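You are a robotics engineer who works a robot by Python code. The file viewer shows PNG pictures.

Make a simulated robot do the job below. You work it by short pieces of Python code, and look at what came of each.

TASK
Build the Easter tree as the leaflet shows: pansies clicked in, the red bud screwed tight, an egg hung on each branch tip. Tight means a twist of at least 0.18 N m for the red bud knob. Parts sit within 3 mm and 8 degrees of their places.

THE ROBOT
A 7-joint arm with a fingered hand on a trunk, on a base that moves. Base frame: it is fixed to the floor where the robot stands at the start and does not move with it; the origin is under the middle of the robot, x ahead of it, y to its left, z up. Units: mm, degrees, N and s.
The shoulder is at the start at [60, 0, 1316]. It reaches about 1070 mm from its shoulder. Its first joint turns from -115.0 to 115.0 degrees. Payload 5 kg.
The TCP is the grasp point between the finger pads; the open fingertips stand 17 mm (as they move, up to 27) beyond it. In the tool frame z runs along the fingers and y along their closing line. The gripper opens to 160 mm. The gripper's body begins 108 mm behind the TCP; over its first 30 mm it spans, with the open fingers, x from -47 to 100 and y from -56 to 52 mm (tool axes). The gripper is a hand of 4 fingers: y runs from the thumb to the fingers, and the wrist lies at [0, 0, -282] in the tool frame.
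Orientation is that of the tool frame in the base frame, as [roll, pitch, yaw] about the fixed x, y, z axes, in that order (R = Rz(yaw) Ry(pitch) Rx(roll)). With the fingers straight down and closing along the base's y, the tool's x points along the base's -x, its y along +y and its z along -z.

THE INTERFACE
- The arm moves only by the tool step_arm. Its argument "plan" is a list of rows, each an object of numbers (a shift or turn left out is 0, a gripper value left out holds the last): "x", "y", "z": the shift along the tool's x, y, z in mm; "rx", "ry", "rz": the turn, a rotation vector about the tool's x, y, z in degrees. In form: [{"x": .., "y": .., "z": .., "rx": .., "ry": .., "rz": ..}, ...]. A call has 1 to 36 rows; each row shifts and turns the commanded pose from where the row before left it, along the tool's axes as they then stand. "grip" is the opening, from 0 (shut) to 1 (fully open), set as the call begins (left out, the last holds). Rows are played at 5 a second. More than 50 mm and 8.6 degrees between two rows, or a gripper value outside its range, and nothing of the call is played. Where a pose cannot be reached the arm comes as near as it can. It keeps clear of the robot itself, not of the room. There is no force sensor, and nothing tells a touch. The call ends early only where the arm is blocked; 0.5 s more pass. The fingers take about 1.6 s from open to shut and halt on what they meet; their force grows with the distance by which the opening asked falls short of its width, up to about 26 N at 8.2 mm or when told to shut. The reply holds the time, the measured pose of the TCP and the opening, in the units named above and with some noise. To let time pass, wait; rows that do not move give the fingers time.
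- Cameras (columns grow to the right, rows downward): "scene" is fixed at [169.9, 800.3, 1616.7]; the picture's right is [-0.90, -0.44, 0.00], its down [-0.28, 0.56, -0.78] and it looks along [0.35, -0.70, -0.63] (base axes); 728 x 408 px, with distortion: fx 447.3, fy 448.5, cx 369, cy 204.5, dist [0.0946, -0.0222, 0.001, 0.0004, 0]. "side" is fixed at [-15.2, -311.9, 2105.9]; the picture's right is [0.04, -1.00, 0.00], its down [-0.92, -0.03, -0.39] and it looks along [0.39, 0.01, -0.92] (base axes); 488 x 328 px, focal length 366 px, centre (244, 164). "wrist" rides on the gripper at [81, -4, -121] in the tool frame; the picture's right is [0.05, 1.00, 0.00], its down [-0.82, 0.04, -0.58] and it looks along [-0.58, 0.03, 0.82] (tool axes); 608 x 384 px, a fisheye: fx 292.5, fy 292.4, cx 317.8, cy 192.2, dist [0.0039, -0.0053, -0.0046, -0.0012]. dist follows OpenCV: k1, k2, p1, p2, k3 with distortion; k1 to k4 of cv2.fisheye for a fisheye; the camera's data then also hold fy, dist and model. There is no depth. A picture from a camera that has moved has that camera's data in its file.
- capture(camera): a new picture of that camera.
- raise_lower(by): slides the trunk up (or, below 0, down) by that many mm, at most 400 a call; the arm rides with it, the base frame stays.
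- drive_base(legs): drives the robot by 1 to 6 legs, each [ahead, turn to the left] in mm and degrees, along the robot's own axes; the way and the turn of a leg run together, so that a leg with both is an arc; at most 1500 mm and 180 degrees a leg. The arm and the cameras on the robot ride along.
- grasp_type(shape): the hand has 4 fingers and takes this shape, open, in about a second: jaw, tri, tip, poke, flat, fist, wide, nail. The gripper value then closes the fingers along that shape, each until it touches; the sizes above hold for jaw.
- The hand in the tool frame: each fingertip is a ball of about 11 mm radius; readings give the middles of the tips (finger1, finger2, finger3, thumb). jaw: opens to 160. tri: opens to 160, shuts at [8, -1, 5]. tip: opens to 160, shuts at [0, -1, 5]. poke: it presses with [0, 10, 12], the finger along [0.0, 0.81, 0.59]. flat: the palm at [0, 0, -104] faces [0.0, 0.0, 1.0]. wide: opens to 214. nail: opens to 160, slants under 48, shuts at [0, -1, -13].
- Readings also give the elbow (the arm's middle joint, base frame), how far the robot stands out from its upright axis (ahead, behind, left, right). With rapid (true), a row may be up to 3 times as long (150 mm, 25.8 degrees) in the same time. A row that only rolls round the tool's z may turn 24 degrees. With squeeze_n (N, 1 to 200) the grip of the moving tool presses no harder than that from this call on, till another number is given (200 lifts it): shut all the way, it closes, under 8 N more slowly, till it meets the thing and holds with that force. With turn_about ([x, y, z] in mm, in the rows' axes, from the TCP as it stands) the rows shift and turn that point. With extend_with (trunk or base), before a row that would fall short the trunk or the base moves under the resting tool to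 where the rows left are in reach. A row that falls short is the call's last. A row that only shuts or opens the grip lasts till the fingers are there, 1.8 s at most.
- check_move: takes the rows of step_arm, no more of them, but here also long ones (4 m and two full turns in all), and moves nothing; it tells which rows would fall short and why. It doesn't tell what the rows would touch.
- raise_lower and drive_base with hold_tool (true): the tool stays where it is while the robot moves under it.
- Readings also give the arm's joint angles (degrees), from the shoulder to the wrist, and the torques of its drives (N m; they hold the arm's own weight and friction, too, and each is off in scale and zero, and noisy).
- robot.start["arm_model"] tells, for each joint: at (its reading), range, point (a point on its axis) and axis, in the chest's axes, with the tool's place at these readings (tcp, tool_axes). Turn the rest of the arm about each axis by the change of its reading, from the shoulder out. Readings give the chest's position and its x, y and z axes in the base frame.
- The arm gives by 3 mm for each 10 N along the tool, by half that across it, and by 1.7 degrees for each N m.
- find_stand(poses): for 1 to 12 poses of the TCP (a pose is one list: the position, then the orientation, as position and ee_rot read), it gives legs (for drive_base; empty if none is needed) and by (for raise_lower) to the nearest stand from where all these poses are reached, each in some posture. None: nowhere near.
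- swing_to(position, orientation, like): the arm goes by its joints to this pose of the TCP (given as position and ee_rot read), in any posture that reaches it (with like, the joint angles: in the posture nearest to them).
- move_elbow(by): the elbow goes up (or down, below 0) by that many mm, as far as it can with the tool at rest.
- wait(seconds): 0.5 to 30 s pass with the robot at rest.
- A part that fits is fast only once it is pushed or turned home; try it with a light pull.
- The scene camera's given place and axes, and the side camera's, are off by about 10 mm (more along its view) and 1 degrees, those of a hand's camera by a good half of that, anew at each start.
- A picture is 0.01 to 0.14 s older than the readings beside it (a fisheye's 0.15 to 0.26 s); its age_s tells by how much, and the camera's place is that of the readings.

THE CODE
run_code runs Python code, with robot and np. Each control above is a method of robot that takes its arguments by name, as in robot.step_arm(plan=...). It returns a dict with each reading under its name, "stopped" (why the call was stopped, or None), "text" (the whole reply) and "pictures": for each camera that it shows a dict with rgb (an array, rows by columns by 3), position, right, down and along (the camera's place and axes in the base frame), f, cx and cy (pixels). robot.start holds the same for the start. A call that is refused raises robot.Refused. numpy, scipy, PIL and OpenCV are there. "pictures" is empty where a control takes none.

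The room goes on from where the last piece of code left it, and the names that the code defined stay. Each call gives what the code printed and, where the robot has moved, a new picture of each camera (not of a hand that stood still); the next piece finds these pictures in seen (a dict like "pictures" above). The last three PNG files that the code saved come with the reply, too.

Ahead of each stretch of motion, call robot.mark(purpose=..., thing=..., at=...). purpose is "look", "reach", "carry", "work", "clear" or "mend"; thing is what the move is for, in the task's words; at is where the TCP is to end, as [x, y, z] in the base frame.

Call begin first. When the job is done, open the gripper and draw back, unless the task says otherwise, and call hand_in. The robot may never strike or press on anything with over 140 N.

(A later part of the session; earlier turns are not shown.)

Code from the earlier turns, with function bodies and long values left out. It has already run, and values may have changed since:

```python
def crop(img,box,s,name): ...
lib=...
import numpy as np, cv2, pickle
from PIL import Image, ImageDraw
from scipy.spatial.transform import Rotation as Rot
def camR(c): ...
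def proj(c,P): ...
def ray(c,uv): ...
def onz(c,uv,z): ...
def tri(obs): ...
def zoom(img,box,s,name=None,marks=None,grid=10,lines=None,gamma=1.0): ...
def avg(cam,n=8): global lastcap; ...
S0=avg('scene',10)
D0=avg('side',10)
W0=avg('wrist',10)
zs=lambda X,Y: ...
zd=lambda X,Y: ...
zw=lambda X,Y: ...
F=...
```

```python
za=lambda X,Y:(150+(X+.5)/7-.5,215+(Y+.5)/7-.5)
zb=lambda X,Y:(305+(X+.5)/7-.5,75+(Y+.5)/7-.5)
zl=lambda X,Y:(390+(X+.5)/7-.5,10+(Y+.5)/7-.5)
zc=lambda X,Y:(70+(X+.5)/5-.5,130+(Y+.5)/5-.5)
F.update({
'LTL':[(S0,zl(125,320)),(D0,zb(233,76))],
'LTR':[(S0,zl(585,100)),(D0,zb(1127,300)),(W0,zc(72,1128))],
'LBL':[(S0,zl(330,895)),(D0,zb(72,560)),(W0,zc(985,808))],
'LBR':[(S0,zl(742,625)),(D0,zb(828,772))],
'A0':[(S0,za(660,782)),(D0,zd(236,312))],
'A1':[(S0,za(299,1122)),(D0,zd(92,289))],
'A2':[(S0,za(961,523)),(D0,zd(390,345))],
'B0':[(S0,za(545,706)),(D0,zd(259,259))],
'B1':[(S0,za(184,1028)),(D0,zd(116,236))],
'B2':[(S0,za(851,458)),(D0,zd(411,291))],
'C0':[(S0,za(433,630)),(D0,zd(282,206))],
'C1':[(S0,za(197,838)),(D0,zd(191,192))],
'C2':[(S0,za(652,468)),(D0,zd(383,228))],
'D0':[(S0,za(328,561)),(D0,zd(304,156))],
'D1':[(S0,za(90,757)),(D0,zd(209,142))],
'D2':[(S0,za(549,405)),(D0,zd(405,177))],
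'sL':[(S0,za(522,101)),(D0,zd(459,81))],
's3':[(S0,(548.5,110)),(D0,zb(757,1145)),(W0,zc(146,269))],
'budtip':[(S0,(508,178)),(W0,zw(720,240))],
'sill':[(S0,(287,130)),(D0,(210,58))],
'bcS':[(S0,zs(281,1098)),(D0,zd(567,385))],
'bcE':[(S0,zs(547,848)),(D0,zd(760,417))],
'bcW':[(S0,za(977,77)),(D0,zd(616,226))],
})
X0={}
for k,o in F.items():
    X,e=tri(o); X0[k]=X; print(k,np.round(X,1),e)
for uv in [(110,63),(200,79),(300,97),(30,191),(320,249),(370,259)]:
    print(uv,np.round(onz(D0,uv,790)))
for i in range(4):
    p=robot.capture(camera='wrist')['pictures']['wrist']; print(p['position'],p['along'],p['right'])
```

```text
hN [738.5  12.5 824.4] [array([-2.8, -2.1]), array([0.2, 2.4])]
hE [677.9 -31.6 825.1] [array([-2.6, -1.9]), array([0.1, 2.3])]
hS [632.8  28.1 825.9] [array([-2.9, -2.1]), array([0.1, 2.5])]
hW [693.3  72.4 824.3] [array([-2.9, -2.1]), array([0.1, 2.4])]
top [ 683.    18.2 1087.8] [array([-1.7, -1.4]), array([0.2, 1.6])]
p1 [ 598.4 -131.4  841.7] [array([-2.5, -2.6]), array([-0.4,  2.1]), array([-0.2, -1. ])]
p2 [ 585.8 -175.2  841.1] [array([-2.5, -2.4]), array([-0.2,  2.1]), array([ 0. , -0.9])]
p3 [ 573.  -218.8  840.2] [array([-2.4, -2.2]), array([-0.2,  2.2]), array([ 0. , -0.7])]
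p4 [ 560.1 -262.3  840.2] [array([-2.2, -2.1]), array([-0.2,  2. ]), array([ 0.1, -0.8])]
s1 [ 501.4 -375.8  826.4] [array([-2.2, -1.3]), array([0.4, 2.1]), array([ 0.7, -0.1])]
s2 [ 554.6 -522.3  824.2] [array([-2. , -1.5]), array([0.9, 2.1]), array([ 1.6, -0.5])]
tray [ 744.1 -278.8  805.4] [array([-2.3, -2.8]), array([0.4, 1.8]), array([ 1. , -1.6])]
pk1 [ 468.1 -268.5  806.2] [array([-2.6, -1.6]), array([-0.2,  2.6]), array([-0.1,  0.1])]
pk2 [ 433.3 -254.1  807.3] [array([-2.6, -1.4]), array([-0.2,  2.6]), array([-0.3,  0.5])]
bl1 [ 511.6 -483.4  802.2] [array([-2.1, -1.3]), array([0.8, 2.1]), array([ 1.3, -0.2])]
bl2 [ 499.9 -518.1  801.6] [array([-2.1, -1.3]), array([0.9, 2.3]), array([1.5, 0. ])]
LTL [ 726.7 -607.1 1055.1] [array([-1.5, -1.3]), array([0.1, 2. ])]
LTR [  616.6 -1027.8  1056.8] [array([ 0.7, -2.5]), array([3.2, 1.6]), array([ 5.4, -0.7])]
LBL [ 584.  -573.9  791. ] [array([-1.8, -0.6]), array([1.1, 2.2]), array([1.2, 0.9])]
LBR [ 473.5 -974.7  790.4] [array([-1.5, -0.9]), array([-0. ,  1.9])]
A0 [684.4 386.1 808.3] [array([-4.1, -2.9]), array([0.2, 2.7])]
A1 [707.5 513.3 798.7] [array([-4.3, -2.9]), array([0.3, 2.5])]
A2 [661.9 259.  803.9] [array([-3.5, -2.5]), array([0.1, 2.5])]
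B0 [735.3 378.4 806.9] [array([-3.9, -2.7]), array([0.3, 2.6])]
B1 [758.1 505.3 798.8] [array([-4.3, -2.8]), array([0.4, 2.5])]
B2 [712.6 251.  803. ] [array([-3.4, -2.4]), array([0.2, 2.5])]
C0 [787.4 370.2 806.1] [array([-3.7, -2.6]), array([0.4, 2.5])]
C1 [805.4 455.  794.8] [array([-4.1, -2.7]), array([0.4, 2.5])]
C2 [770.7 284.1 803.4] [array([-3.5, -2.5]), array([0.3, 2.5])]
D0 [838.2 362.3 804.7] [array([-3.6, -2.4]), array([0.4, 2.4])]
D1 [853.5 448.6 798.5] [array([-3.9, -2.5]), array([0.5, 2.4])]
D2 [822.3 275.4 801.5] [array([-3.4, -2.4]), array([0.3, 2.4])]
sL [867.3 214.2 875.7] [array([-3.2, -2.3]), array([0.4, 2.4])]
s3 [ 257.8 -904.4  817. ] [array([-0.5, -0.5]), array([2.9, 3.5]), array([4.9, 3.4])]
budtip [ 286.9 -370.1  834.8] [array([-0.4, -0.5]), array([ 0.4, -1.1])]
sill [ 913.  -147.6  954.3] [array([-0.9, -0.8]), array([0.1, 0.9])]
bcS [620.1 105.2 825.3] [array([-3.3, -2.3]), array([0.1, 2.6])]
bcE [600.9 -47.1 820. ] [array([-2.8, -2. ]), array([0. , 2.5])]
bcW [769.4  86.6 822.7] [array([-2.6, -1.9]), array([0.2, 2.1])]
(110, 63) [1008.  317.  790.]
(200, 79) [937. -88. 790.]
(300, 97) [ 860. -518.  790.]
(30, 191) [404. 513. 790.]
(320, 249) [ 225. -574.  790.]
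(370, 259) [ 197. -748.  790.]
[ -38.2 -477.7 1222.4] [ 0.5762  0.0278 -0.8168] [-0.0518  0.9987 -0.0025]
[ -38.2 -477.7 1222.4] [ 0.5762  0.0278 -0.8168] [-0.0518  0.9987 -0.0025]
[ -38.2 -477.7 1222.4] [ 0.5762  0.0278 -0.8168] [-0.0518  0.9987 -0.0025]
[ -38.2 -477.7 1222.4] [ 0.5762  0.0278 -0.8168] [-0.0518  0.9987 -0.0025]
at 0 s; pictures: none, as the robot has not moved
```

```python
lib2 = r'''
def R_of(rpy): return Rot.from_euler('xyz',rpy,degrees=True).as_matrix()
def rpy_of(R): return Rot.from_matrix(R).as_euler('xyz',degrees=True)
def Rz(a): return Rot.from_euler('z',a,degrees=True).as_matrix()
def Ry(a): return Rot.from_euler('y',a,degrees=True).as_matrix()
def Rx(a): return Rot.from_euler('x',a,degrees=True).as_matrix()
RD=np.diag([-1.,1.,-1.])
def tool(yaw=0,tilt=0,roll=0):
    """yaw 0: camera on the robot's side, fingers close along y. tilt>0: fingers lean toward the heading (camera goes low)"""
    return Rz(yaw)@Ry(-tilt)@Rx(roll)@RD
AM=robot.start['arm_model']
def fk(q):
    R=np.eye(3); t=np.zeros(3); pts=[]; axs=[]
    for i in range(7):
        p=R@np.array(AM['point'][i])+t; a=R@np.array(AM['axis'][i]); a/=np.linalg.norm(a)
        pts.append(p); axs.append(a)
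        Ri=Rot.from_rotvec(a*np.radians(q[i]-AM['at'][i])).as_matrix()
        R=Ri@R; t=Ri@(t-p)+p
    return R@np.array(AM['tcp'])+t, R@np.array(AM['tool_axes']).T, np.array(pts), np.array(axs)
QL=np.array(AM['range'])
def ik(p,R,q0,chest):
    q=np.array(q0,float); pt=np.array(p)-np.array(chest)
    for it in range(200):
        pp,RR,pts,axs=fk(q)
        e=np.r_[pt-pp,300*Rot.from_matrix(R@RR.T).as_rotvec()]
        if np.linalg.norm(e)<0.05: break
        J=np.array([np.r_[np.cross(axs[i],pp-pts[i]),300*axs[i]] for i in range(7)]).T
        dq=np.degrees(J.T@np.linalg.solve(J@J.T+100*np.eye(6),e))
        dq*=min(1,8/np.abs(dq).max()); q=np.clip(q+dq,QL[:,0],QL[:,1])
    return q,np.linalg.norm(e)
'''
open('lib2.py','w').write(lib2); exec(lib2)
print(fk(AM['at'])[:2])
print('leg feet', onz(S0,(492,311),0), onz(W0,(286,76),0), onz(W0,(128,60),0), onz(S0,(548,217),0))
print('leg top', onz(S0,(408,352),700), onz(S0,(405,400),600))
print(tri([(S0,(405,385)),(W0,(462,138))]))
zoom(S0['rgb'],(360,150,728,408),3.5,'a.png',grid=20)
zoom(W0['rgb'],(340,0,608,260),4,'b.png',grid=20)
zoom(D0['rgb'],(0,150,380,328),3.5,'c.png',grid=20)
poses=[[838,362,815,180,0,171],[800,-230,830,180,0,171],[685,20,1150,180,0,171],[287,-370,815,180,0,171]]
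print(robot.find_stand(poses=poses))
```

```text
(array([  44.2, -471.2, -215.6]), array([[-1.e+00,  1.e-04,  1.e-04],
       [ 1.e-04,  1.e+00, -1.e-04],
       [-1.e-04, -1.e-04, -1.e+00]]))
leg feet [ 2.43557007e+02 -5.72343172e+02 -2.27373675e-13] [ 237.02499047 -599.71192287    0.        ] [  118.37899958 -1358.03798882     0.        ] [  130.75979137 -1340.30336023     0.        ]
leg top [355.11927366 223.20475517 700.        ] [334.76248148 278.23329978 600.        ]
(array([374.28492651,  83.43299273, 286.35941781]), [array([7.6, 7. ]), array([-2.3,  7.3])])
{'stopped': None, 'text': 'legs: None\nby: None', 'legs': None, 'by': None, 'pictures': {}}
at 0 s; pictures: scene, wrist, side, a.png, b.png, c.png
```

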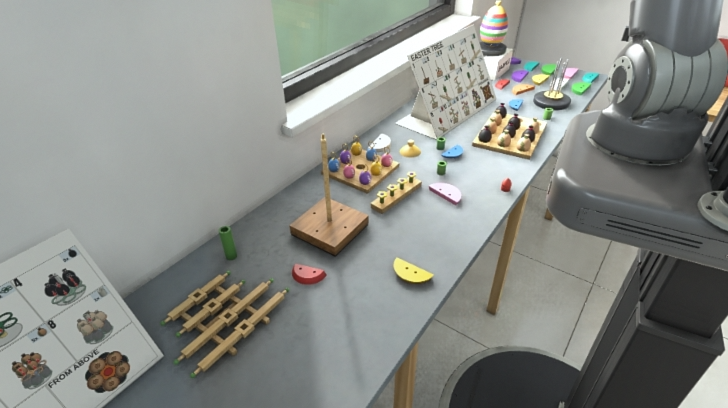

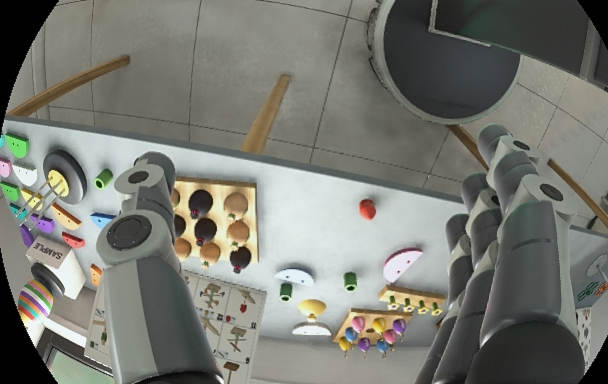

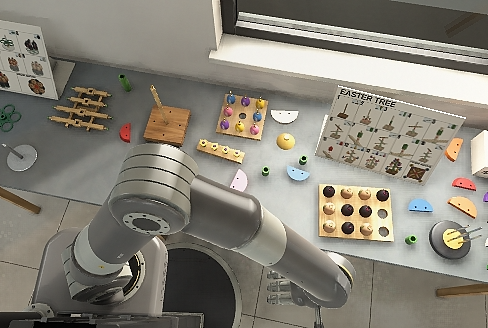

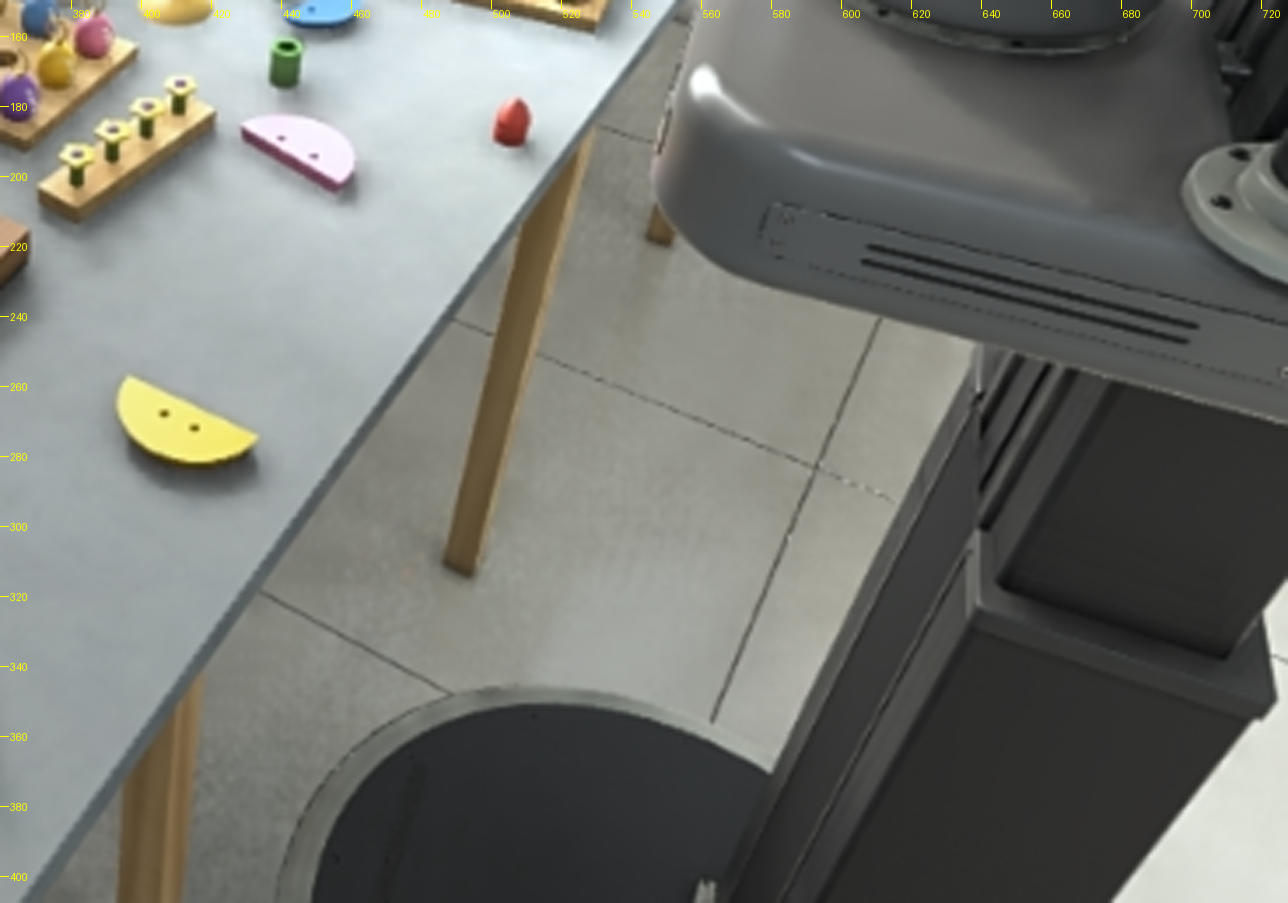

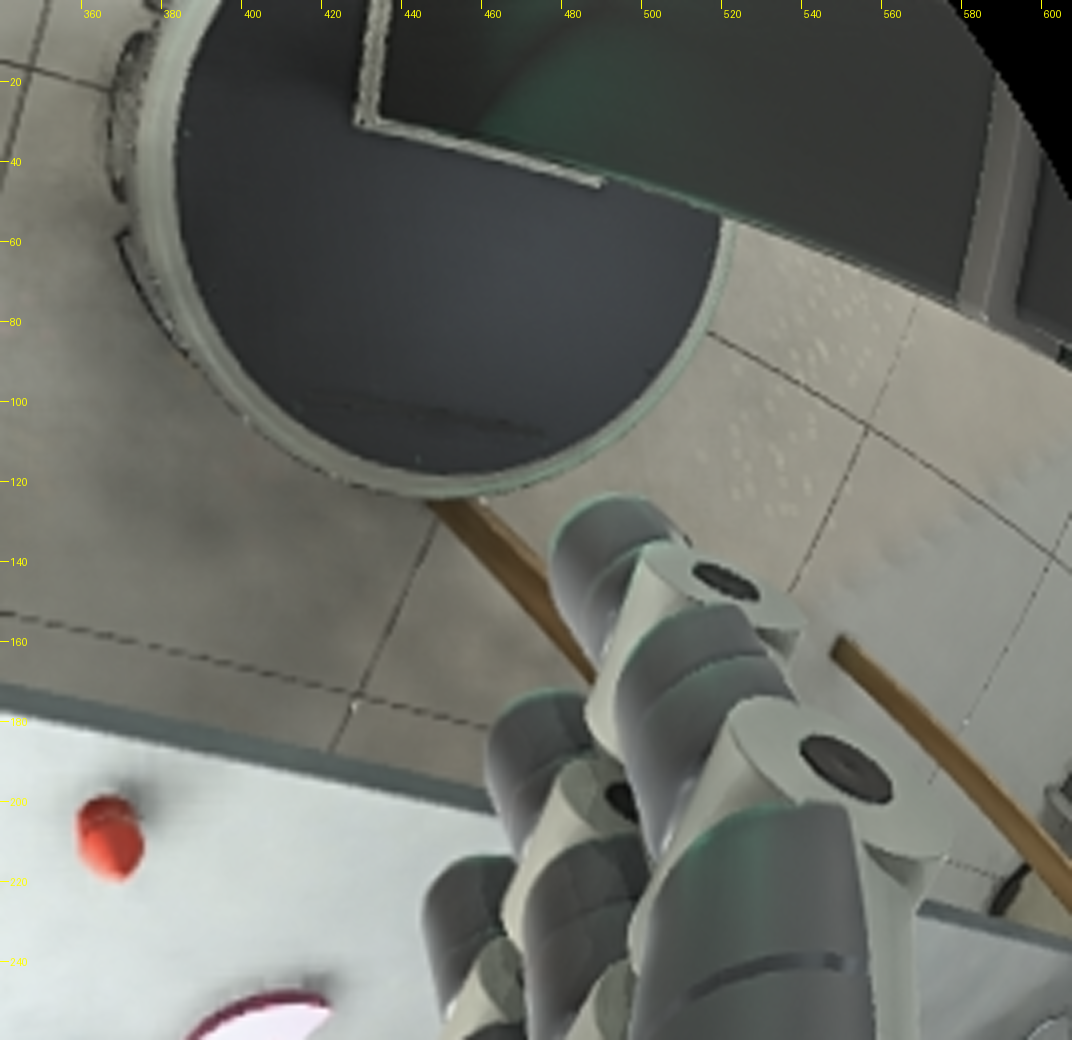

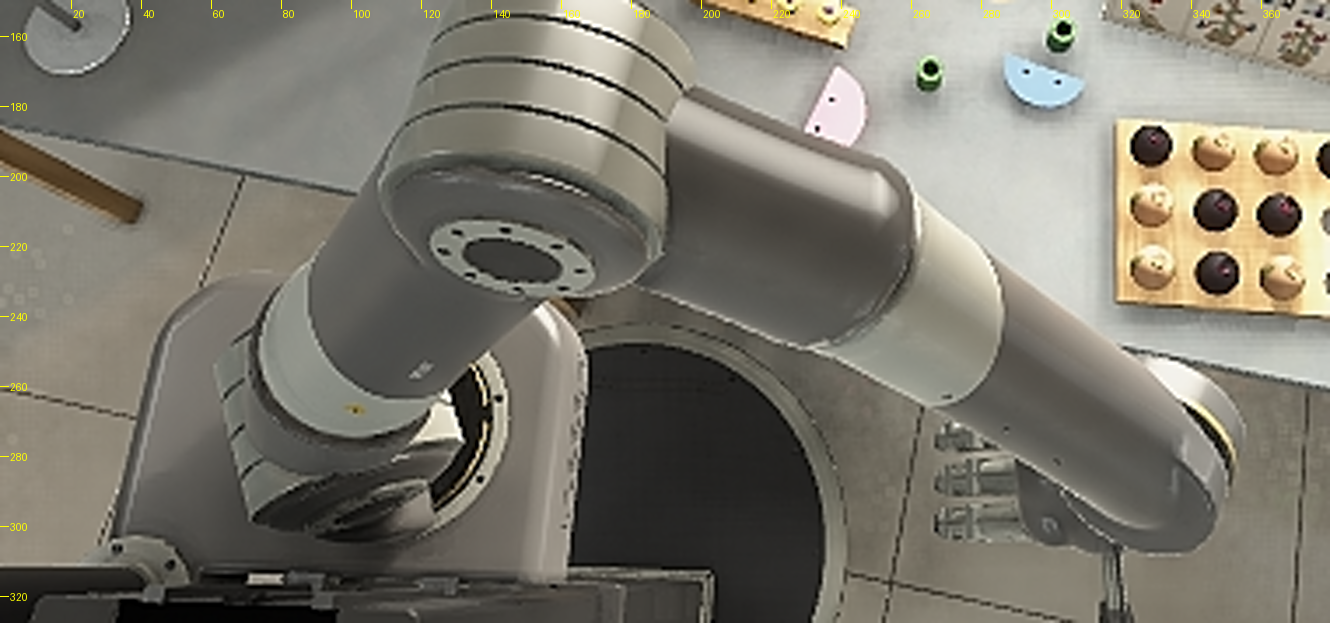

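```python
obs=[(D0,((X+.5)/3.5-.5,150+(Y+.5)/3.5-.5)) for X,Y in [(640,324),(845,540),(760,365)]]+[(W0,(340+(X+.5)/4-.5,(Y+.5)/4-.5)) for X,Y in [(450,497),(137,200),(735,230),(215,390)]]+[(S0,(360+(X+.5)/3.5-.5,150+(Y+.5)/3.5-.5)) for X,Y in [(520,685),(280,890)]]
for h in (200,250,300,350):
    print(h,[round(float(np.hypot(*onz(c,uv,h)[:2]))) for c,uv in obs])
# leg: azimuth lines from scene and wrist
for z in (0,200,400,600,750):
    print(z, proj(S0,[352,190,z]).round(1), proj(W0,[352,190,z]).round(1), proj(D0,[352,190,z]).round(1))
print(np.round(onz(D0,(39,211),0)))
```

```text
200 [344, 300, 332, 331, 293, 338, 309, 316, 298]
250 [334, 300, 327, 308, 301, 298, 307, 283, 298]
300 [324, 301, 322, 288, 309, 259, 307, 252, 300]
350 [315, 301, 318, 270, 317, 219, 308, 222, 305]
0 [[402.  471.2]] [[455.8 116.2]] [[158.2 246.5]]
200 [[404.8 441.9]] [[474.4 133.8]] [[149.9 239.4]]
400 [[408.1 407.2]] [[497.4 157.1]] [[139.9 230.8]]
600 [[412.2 365.5]] [[525.9 188.5]] [[127.4 220.1]]
750 [[415.9 328.1]] [[550.9 219.2]] [[115.9 210.3]]
[535. 922.   0.]
at 0 s; pictures: none, as the robot has not moved
```

```python
lib3 = r'''
from scipy.spatial.transform import Slerp
class St: pass
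def upd(r,sync=False):
    st.r=r; st.p=np.array(r['position'],float); st.R=R_of(r['ee_rot']); st.q=np.array(r['joint angles'])
    st.chest=np.array(r['chest position']); st.log.append({k:v for k,v in r.items() if k not in('pictures','text')})
    if sync: st.cp=st.p.copy(); st.cR=st.R.copy()
    st.log[-1]['cp']=st.cp.copy(); st.log[-1]['cR']=st.cR.copy()
def show():
    r=st.r
    print('t',r['time'],'stopped',r['stopped'],'pos',r['position'],'cmd',st.cp.round(1),'dp',(st.p-st.cp).round(1),'drot',np.degrees(Rot.from_matrix(st.R@st.cR.T).as_rotvec()).round(2))
    print('  open',r['opening'],r['shape'],'tips',r['fingertips']); print('  q',r['joint angles'],'tau',r['joint torques'],'elbow',r['elbow'],'chest',r['chest position'])
def mkpath(wps,p0=None,R0=None,acc=450.,vang=38.,dt=0.2):
    """wps: list of (p,R,v,blend). returns poses at dt"""
    p0=st.cp if p0 is None else p0; R0=st.cR if R0 is None else R0
    Ps=[np.array(p0,float)]; Rs=[R0]; Vs=[]; Bs=[0]
    for w in wps:
        Ps.append(np.array(w[0],float) if w[0] is not None else Ps[-1]); Rs.append(w[1] if w[1] is not None else Rs[-1])
        Vs.append(w[2] if len(w)>2 else 220.); Bs.append(w[3] if len(w)>3 else 0.)
    n=len(wps); K=220./vang
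    L=[max(np.linalg.norm(Ps[i+1]-Ps[i]),K*np.degrees(Rot.from_matrix(Rs[i].T@Rs[i+1]).magnitude()),1e-6) for i in range(n)]
    def seg(i,f):
        return Ps[i]+f*(Ps[i+1]-Ps[i]), Rs[i]@Rot.from_rotvec(f*Rot.from_matrix(Rs[i].T@Rs[i+1]).as_rotvec()).as_matrix()
    def mix(a,b,f): return a[0]+f*(b[0]-a[0]), a[1]@Rot.from_rotvec(f*Rot.from_matrix(a[1].T@b[1]).as_rotvec()).as_matrix()
    b=[0]+[min(Bs[i],0.49*L[i-1] if i>1 else 0.9*L[i-1],0.49*L[i] if i<n-1 else 0.9*L[i]) for i in range(1,n)]+[0]
    D=[];V=[]
    for i in range(n):
        f0=b[i]/L[i]; f1=1-b[i+1]/L[i]; m=max(8,int((f1-f0)*L[i]/2))
        for f in np.linspace(f0,f1,m,endpoint=False): D.append(seg(i,f)); V.append(Vs[i])
        if i<n-1 and b[i+1]>0:
            A=seg(i,f1); B=(Ps[i+1],Rs[i+1]); C=seg(i+1,b[i+1]/L[i+1])
            for f in np.linspace(0,1,max(6,int(b[i+1])),endpoint=False):
                D.append(mix(mix(A,B,f),mix(B,C,f),f)); V.append(Vs[i]+f*(Vs[i+1]-Vs[i]))
        elif i<n-1:
            D.append(seg(i,1-1e-7)); V.append(min(25.,Vs[i]))
    D.append((Ps[-1],Rs[-1])); V.append(0.); V=np.array(V,float); V[0]=0
    ds=np.array([max(np.linalg.norm(D[i+1][0]-D[i][0]),K*np.degrees(Rot.from_matrix(D[i][1].T@D[i+1][1]).magnitude()),1e-9) for i in range(len(D)-1)])
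    for i in range(1,len(V)): V[i]=min(V[i],np.sqrt(V[i-1]**2+2*acc*ds[i-1]))
    for i in range(len(V)-2,-1,-1): V[i]=min(V[i],np.sqrt(V[i+1]**2+2*acc*ds[i]))
    T=np.r_[0,np.cumsum(2*ds/np.maximum(V[:-1]+V[1:],1e-6))]
    N=max(1,int(np.ceil(T[-1]/dt))); out=[D[0]]
    for t in np.linspace(0,T[-1],N+1)[1:-1]:
        i=min(np.searchsorted(T,t,side='right')-1,len(D)-2); out.append(mix(D[i],D[i+1],(t-T[i])/max(T[i+1]-T[i],1e-12)))
    out.append(D[-1]); return out
def rows_of(path):
    rows=[]
    for (p,R),(p2,R2) in zip(path[:-1],path[1:]):
        d=R.T@(p2-p); w=np.degrees(Rot.from_matrix(R.T@R2).as_rotvec())
        rows.append(dict(zip(['x','y','z','rx','ry','rz'],[float(v) for v in np.r_[d,w]])))
    return rows
def check(wps,**k):
    path=mkpath(wps,**k); rows=rows_of(path)
    if len(rows)>36:
        idx=np.unique(np.linspace(0,len(path)-1,37).round().astype(int)); rows=rows_of([path[i] for i in idx])
    r=robot.check_move(plan=rows); print(len(path)-1,'rows:',r['text']); return r
def go(wps,grip=None,sq=None,quiet=False,**k):
    path=mkpath(wps,**k); return play(path,grip,sq,quiet)
def play(path,grip=None,sq=None,quiet=False):
    rows=rows_of(path); i=0
    while i<len(rows):
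        kw={}
        if i==0 and grip is not None: kw['grip']=float(grip)
        if i==0 and sq is not None: kw['squeeze_n']=sq
        ch=rows[i:i+36]; r=robot.step_arm(plan=ch,**kw); i+=len(ch)
        st.cp,st.cR=path[i][0].copy(),path[i][1].copy()
        upd(r,sync=bool(r['stopped']))
        if r['stopped']: print('STOPPED',r['text']); break
    if not quiet: show()
    return r
def grip(g,sq=None,quiet=False):
    kw={} if sq is None else {'squeeze_n':sq}
    r=robot.step_arm(plan=[{'x':0.}],grip=float(g),**kw); upd(r)
    if not quiet: show()
    return r
def mark(purpose,thing,at): robot.mark(purpose=purpose,thing=thing,at=[float(round(v,1)) for v in at])
def snap(name,n=8,cams=('wrist',)):
    o={}
    for cam in cams:
        p=avg(cam,n if cam=='wrist' else 3); p['tp']=st.p.copy(); p['tR']=st.R.copy(); p['cp']=st.cp.copy(); p['cR']=st.cR.copy(); p['tips']=np.array(st.r['fingertips']); p['q']=st.q.copy()
        V[name+('' if cam=='wrist' else '_'+cam)]=p; o[cam]=p
    return o[cams[0]]
'''
open('lib3.py','w').write(lib3); exec(lib3)
st=St(); st.log=[]; upd(robot.start,sync=True); V={}
W0['tp']=st.p.copy(); W0['tR']=st.R.copy(); W0['cp']=st.cp.copy(); W0['cR']=st.cR.copy(); W0['tips']=np.array(st.r['fingertips']); V['w0']=W0
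CAMt=st.R.T@(W0['position']-st.p); CAMR=camR(W0)@st.R
print(CAMt,CAMR)
mark('reach','Easter tree parts',[113,-472,1100])
r=robot.drive_base(legs=[[70,0]]); upd(r,sync=True); print(r['text'])
r=robot.grasp_type(shape='tip'); upd(r); print(r['text'])
Rl=tool(-28,28); pl=np.array([385,-665,1060.])-Rl@CAMt
print(pl); check([(pl,Rl,220)])
print(ik(pl,Rl,st.q,st.chest))
```

```text
[  81.7   -6.  -121.9] [[ 0.0518  0.9987  0.0025]
 [-0.8156  0.0438 -0.5769]
 [-0.5762  0.0278  0.8168]]
time: 1.5
position: [114.5, -472.2, 1100.2]
ee_rot: [-180.0, 0.0, -179.9]
opening: 159.8
shape: jaw
fingertips: [[29.8, 90.0, 7.1], [0.1, 90.5, 7.0], [-29.6, 89.4, 6.3], [0.0, -92.4, 4.2]]
joint angles: [64.5, 26.4, -32.2, 116.8, 7.7, 49.3, 147.7]
joint torques: [1.67, -30.14, -0.76, -6.96, 0.04, 0.2, -0.01]
elbow: [196.3, -191.5, 1647.9]
trunk travel left (down, up): [-925.0, 65.0]
robot x, y, heading: [71.8, 1.3, 0.3]
stands out: [302.0, 302.0, 345.0, 579.0]
chest position: [69.3, 0.2, 1315.7]
chest axes: [[1.0, 0.0025, 0.0003], [-0.0025, 1.0, 0.0001], [-0.0003, -0.0001, 1.0]]
time: 2.4
position: [114.9, -472.2, 1100.2]
ee_rot: [-180.0, 0.0, -179.9]
opening: 159.8
shape: tip
fingertips: [[29.6, 121.7, -13.1], [0.1, 90.5, 7.0], [-29.8, 122.1, -13.1], [-0.2, -92.8, 3.9]]
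joint angles: [64.5, 26.4, -32.2, 116.8, 7.7, 49.3, 147.7]
joint torques: [1.63, -29.49, -1.82, -7.3, -0.05, 0.14, 0.05]
elbow: [196.3, -191.5, 1647.9]
trunk travel left (down, up): [-925.0, 65.0]
robot x, y, heading: [71.7, 1.3, 0.3]
stands out: [302.0, 302.0, 345.0, 580.0]
chest position: [69.6, 0.2, 1315.7]
chest axes: [[1.0, 0.0025, 0.0], [-0.0025, 1.0, 0.0001], [0.0, -0.0001, 1.0]]
[ 502.03969953 -720.43569182  990.72451511]
14 rows: every row is in reach
fingertips at the last pose, as now bent (base frame): [[531.0, -595.0, 988.0], [547.0, -641.0, 985.0], [578.0, -620.0, 1016.0], [460.0, -802.0, 987.0]]
(array([ 46.97459595,  73.90316846, -45.80544231,  61.51346586,
        64.95415785,  63.41154151, 172.        ]), np.float64(0.049094087800708064))
at 2 s; pictures: scene, wrist, side
```

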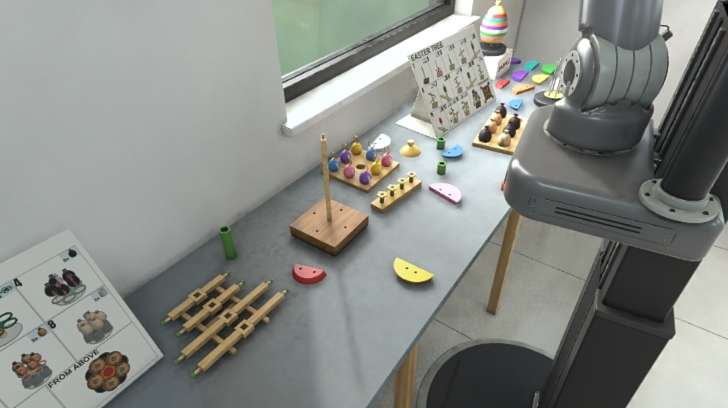

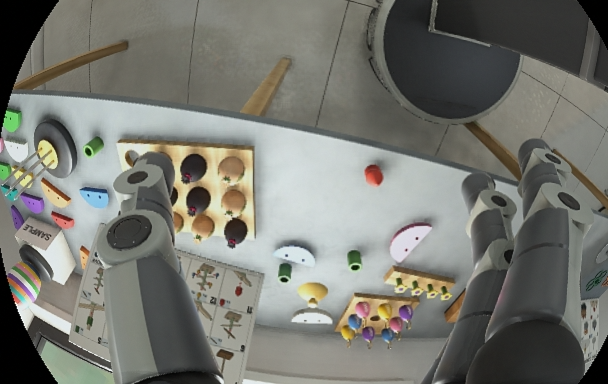

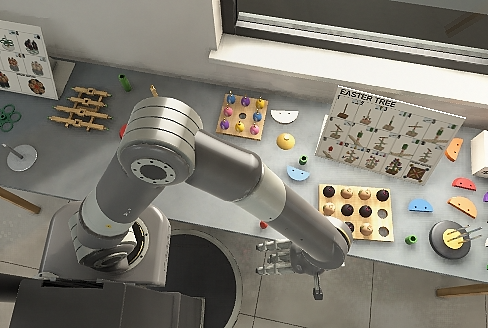

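```python
snap('w1',cams=('wrist','scene','side'))
CAMt0=np.array([81.,-4,-121]); CAMR0=CAMR.copy()
def wcam(p,R,ct=None,cR=None):
    ct=CAMt0 if ct is None else ct; cR=CAMR0 if cR is None else cR
    c={k:W0[k] for k in('f','fy','cx','cy','dist','model')}; M=cR@R.T
    c.update(position=p+R@ct,right=M[0],down=M[1],along=M[2]); return c
print(st.R.T@(V['w1']['position']-st.p))
TL,BL,BR=X0['LTL'],X0['LBL'],X0['LBR']
def LP(a,b): return BL+a*(BR-BL)+b*(TL-BL)
for yaw,tilt,cp in [(-28,28,[385,-665,1060]),(-20,28,[370,-700,1060]),(-20,32,[360,-700,1040]),(-25,30,[350,-680,1060])]:
    R=tool(yaw,tilt); p=np.array(cp,float)-R@CAMt0; c=wcam(p,R)
    print(yaw,tilt,p.round(),ik(p,R,st.q,st.chest)[0].round())
    for b in (0,0.3,0.6,0.9): print('   ',b,proj(c,[LP(a,b) for a in (0,.2,.4,.6,.8,1)]).round().tolist())
```

```text
[  82.50703019   -3.95600417 -121.5       ]
-28 28 [ 500. -722.  991.] [ 47.  74. -46.  61.  65.  63. 172.]
    0 [[482.0, 31.0], [408.0, 29.0], [329.0, 34.0], [253.0, 46.0], [189.0, 62.0], [139.0, 78.0]]
    0.3 [[499.0, 110.0], [422.0, 111.0], [337.0, 116.0], [256.0, 125.0], [189.0, 135.0], [137.0, 145.0]]
    0.6 [[508.0, 200.0], [431.0, 205.0], [345.0, 210.0], [262.0, 213.0], [194.0, 215.0], [142.0, 216.0]]
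    0.9 [[505.0, 286.0], [432.0, 294.0], [351.0, 299.0], [272.0, 297.0], [205.0, 292.0], [153.0, 286.0]]
-20 28 [ 492. -740.  991.] [ 59.  73. -28.  51.  46.  63. 172.]
    0 [[486.0, 51.0], [419.0, 41.0], [342.0, 37.0], [264.0, 39.0], [193.0, 47.0], [136.0, 59.0]]
    0.3 [[496.0, 127.0], [427.0, 122.0], [345.0, 119.0], [261.0, 120.0], [187.0, 124.0], [129.0, 129.0]]
    0.6 [[498.0, 211.0], [429.0, 212.0], [347.0, 212.0], [262.0, 211.0], [187.0, 209.0], [128.0, 206.0]]
    0.9 [[491.0, 290.0], [424.0, 297.0], [346.0, 299.0], [266.0, 296.0], [194.0, 290.0], [136.0, 281.0]]
-20 32 [ 486. -742.  980.] [ 66.  71. -14.  54.  41.  54. 170.]
    0 [[494.0, 51.0], [426.0, 40.0], [347.0, 34.0], [265.0, 36.0], [192.0, 45.0], [134.0, 57.0]]
    0.3 [[501.0, 130.0], [432.0, 124.0], [349.0, 121.0], [264.0, 121.0], [188.0, 125.0], [129.0, 130.0]]
    0.6 [[499.0, 214.0], [431.0, 215.0], [350.0, 214.0], [266.0, 213.0], [191.0, 210.0], [132.0, 208.0]]
    0.9 [[489.0, 291.0], [424.0, 296.0], [348.0, 298.0], [270.0, 295.0], [199.0, 289.0], [142.0, 280.0]]
-25 30 [ 470. -732.  996.] [ 61.  67. -22.  62.  48.  53. 172.]
    0 [[487.0, 49.0], [420.0, 44.0], [345.0, 44.0], [271.0, 51.0], [206.0, 62.0], [153.0, 74.0]]
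    0.3 [[498.0, 124.0], [430.0, 122.0], [352.0, 124.0], [274.0, 128.0], [206.0, 134.0], [151.0, 141.0]]
    0.6 [[502.0, 206.0], [434.0, 208.0], [356.0, 210.0], [278.0, 212.0], [210.0, 212.0], [155.0, 212.0]]
    0.9 [[497.0, 282.0], [432.0, 288.0], [358.0, 291.0], [285.0, 290.0], [219.0, 286.0], [165.0, 279.0]]
at 2 s; pictures: none, as the robot has not moved
```

```python
R=tool(-16,31); p=np.array([365,-710,1045.])-R@CAMt0
mark('look','leaflet',p)
go([(p,R,220)])
c=snap('w2',12,cams=('wrist','scene','side'))
def rect(c,corner,ex,ey,W,H):
    a,b=np.meshgrid(np.linspace(0,1,W),np.linspace(0,1,H))
    P=corner+a.reshape(-1,1)*ex+b.reshape(-1,1)*ey
    uv=proj(c,P).astype(np.float32).reshape(H,W,2)
    return np.clip(cv2.remap(c['rgb'].astype(np.float32),uv[...,0],uv[...,1],cv2.INTER_CUBIC),0,255)
im=rect(c,LP(-0.06,1.05),1.12*(BR-BL),-1.12*(TL-BL),1400,1000)
Image.fromarray(im.astype(np.uint8)).save('a.png')
im=rect(c,LP(0.18,0.34),0.86*(BR-BL),-0.38*(TL-BL),1800,580)
Image.fromarray(im.astype(np.uint8)).save('b.png')
```

```text
t 5.7 stopped None pos [492.5, -741.3, 982.4] cmd [ 492.7 -742.5  983. ] dp [-0.2  1.2 -0.6] drot [ 0.08 -0.02 -0.15]
  open 159.8 tip tips [[30.4, 125.4, -14.6], [0.5, 90.3, 5.9], [-29.4, 124.5, -15.8], [-0.2, -92.8, 3.9]]
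  q [66.5, 73.1, -14.3, 49.0, 36.8, 58.9, 169.8] tau [1.01, -53.9, 0.92, -9.29, 0.67, 0.27, 0.12] elbow [273.9, -353.2, 1392.9] chest [69.8, 0.2, 1315.7]
at 6 s; pictures: scene, wrist, side, a.png, b.png
```

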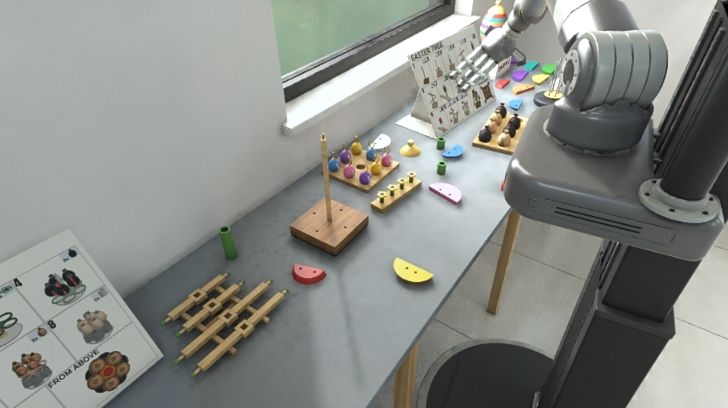

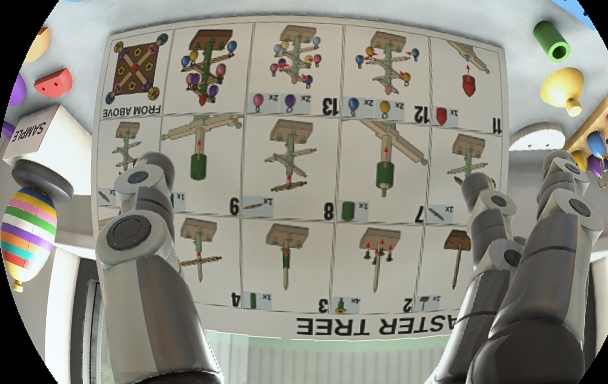

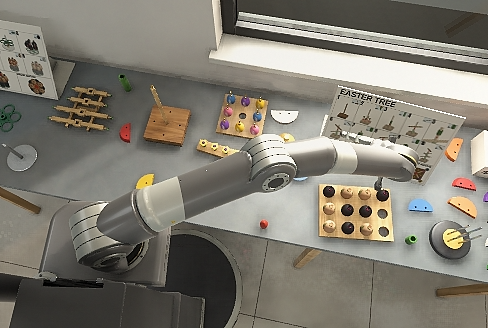

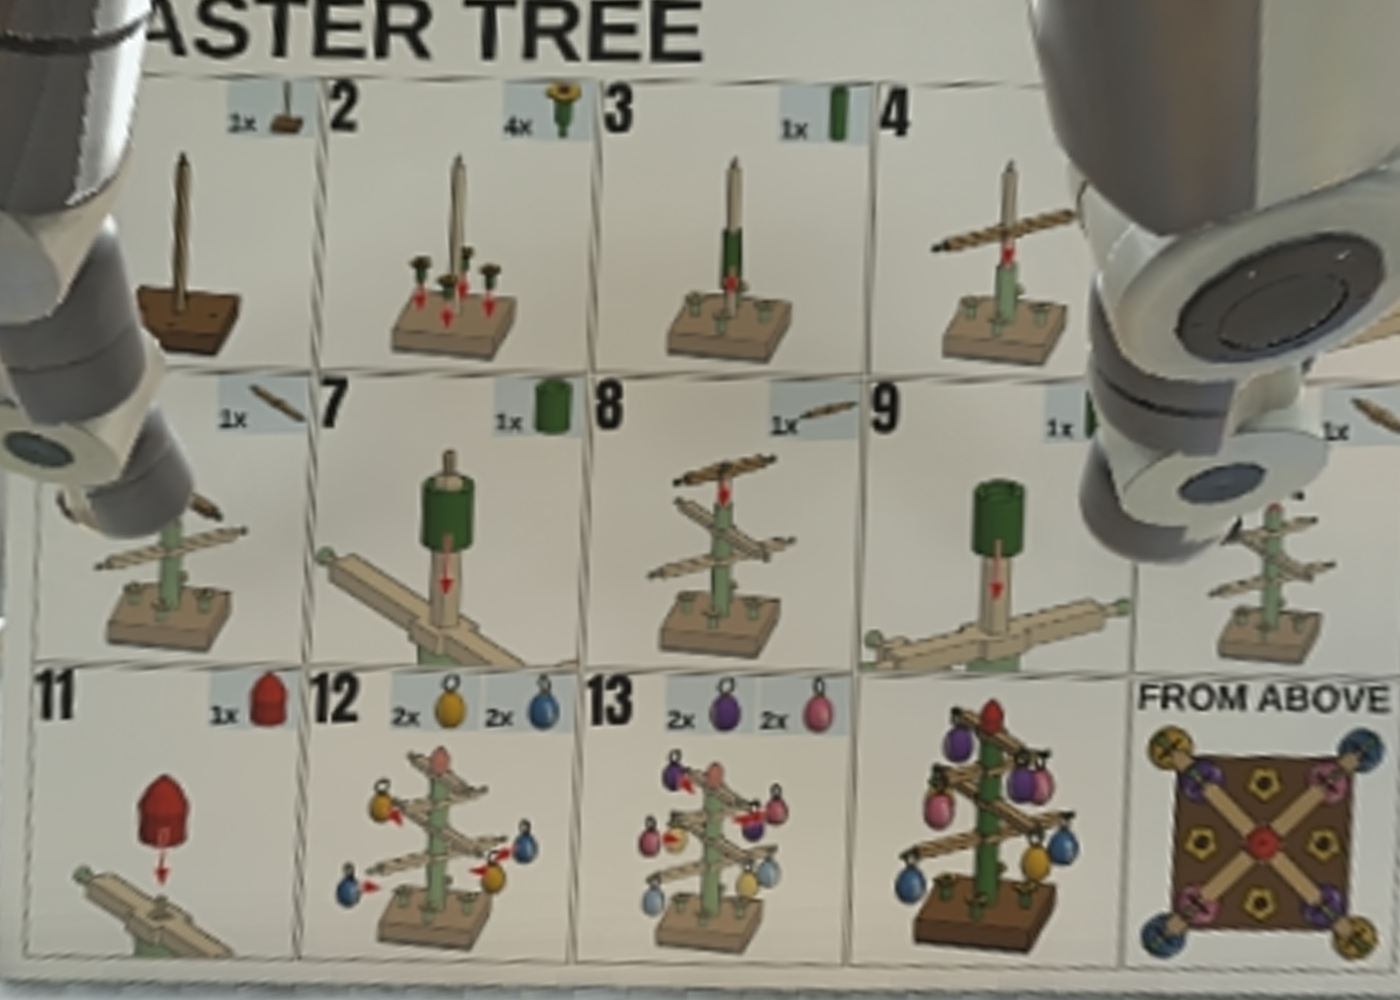

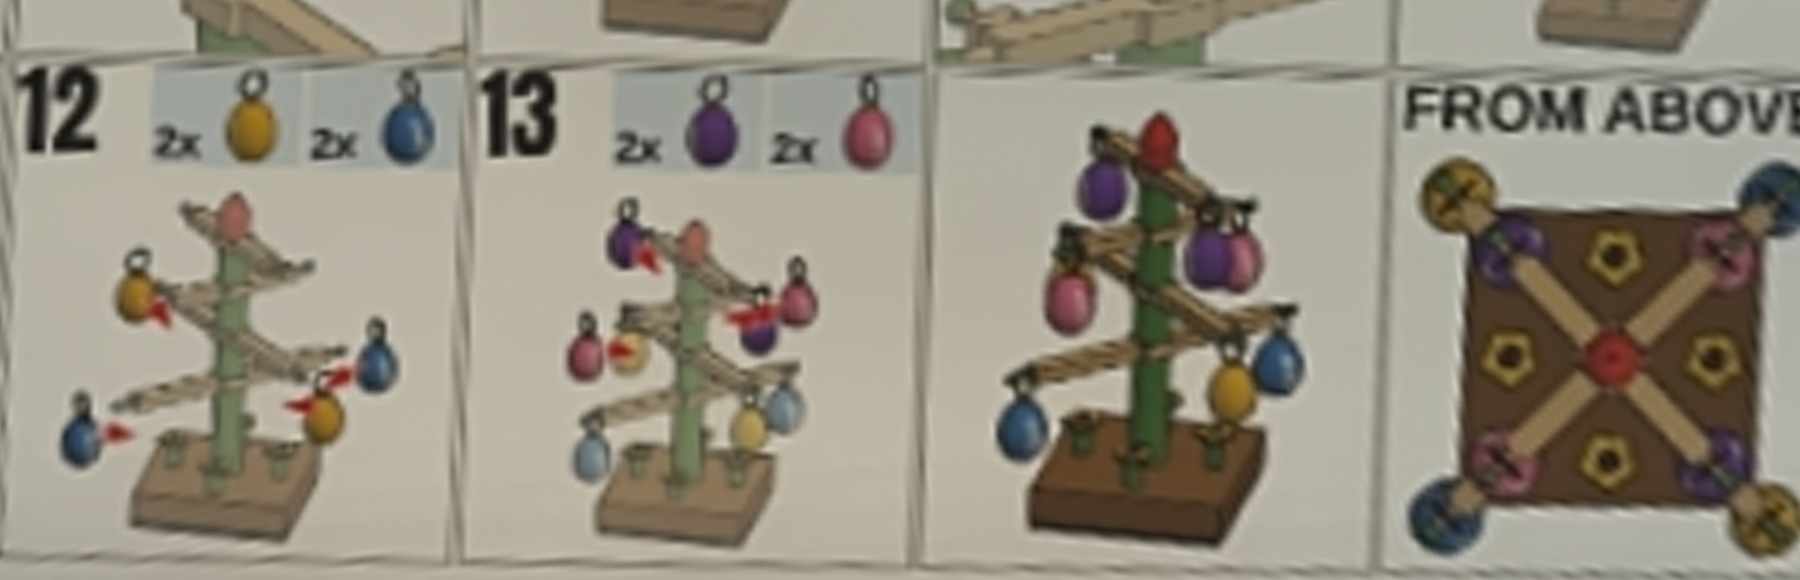

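```python
im=rect(V['w2'],LP(0.80,0.28),0.25*(BR-BL),-0.33*(TL-BL),900,860); Image.fromarray(im.astype(np.uint8)).save('c.png')
Rp=tool(73.7,25); pp=np.array([560,-262,835.])-95*Rp[:,2]
check([(pp,Rp,220)])
mark('reach','pansy',pp)
go([(pp,Rp,220)],grip=0.3)
c=snap('w3',12,cams=('wrist','scene','side'))
zoom(c['rgb'],(0,0,608,384),2.5,'a.png',grid=20)
zoom(V['w3_scene']['rgb'],(350,60,510,220),7,'b.png')
```

```text
15 rows: every row is in reach
fingertips at the last pose, as now bent (base frame): [[419.0, -296.0, 922.0], [463.0, -271.0, 916.0], [434.0, -244.0, 948.0], [638.0, -323.0, 917.0]]
t 9.1 stopped None pos [548.0, -300.7, 919.6] cmd [ 548.7 -300.5  921.1] dp [-0.7 -0.2 -1.5] drot [0.34 0.09 0.18]
  open 47.1 tip tips [[30.4, 122.4, -12.3], [1.0, 34.2, 5.8], [-29.2, 122.1, -12.1], [-0.2, -36.7, 4.3]]
  q [50.4, 56.1, 4.1, 95.2, 11.5, 52.9, 113.9] tau [1.61, -42.66, 3.97, -5.11, 0.29, 0.96, 0.24] elbow [349.2, -260.5, 1498.6] chest [69.4, -0.5, 1316.2]
at 9 s; pictures: scene, wrist, side, c.png, a.png, b.png
```

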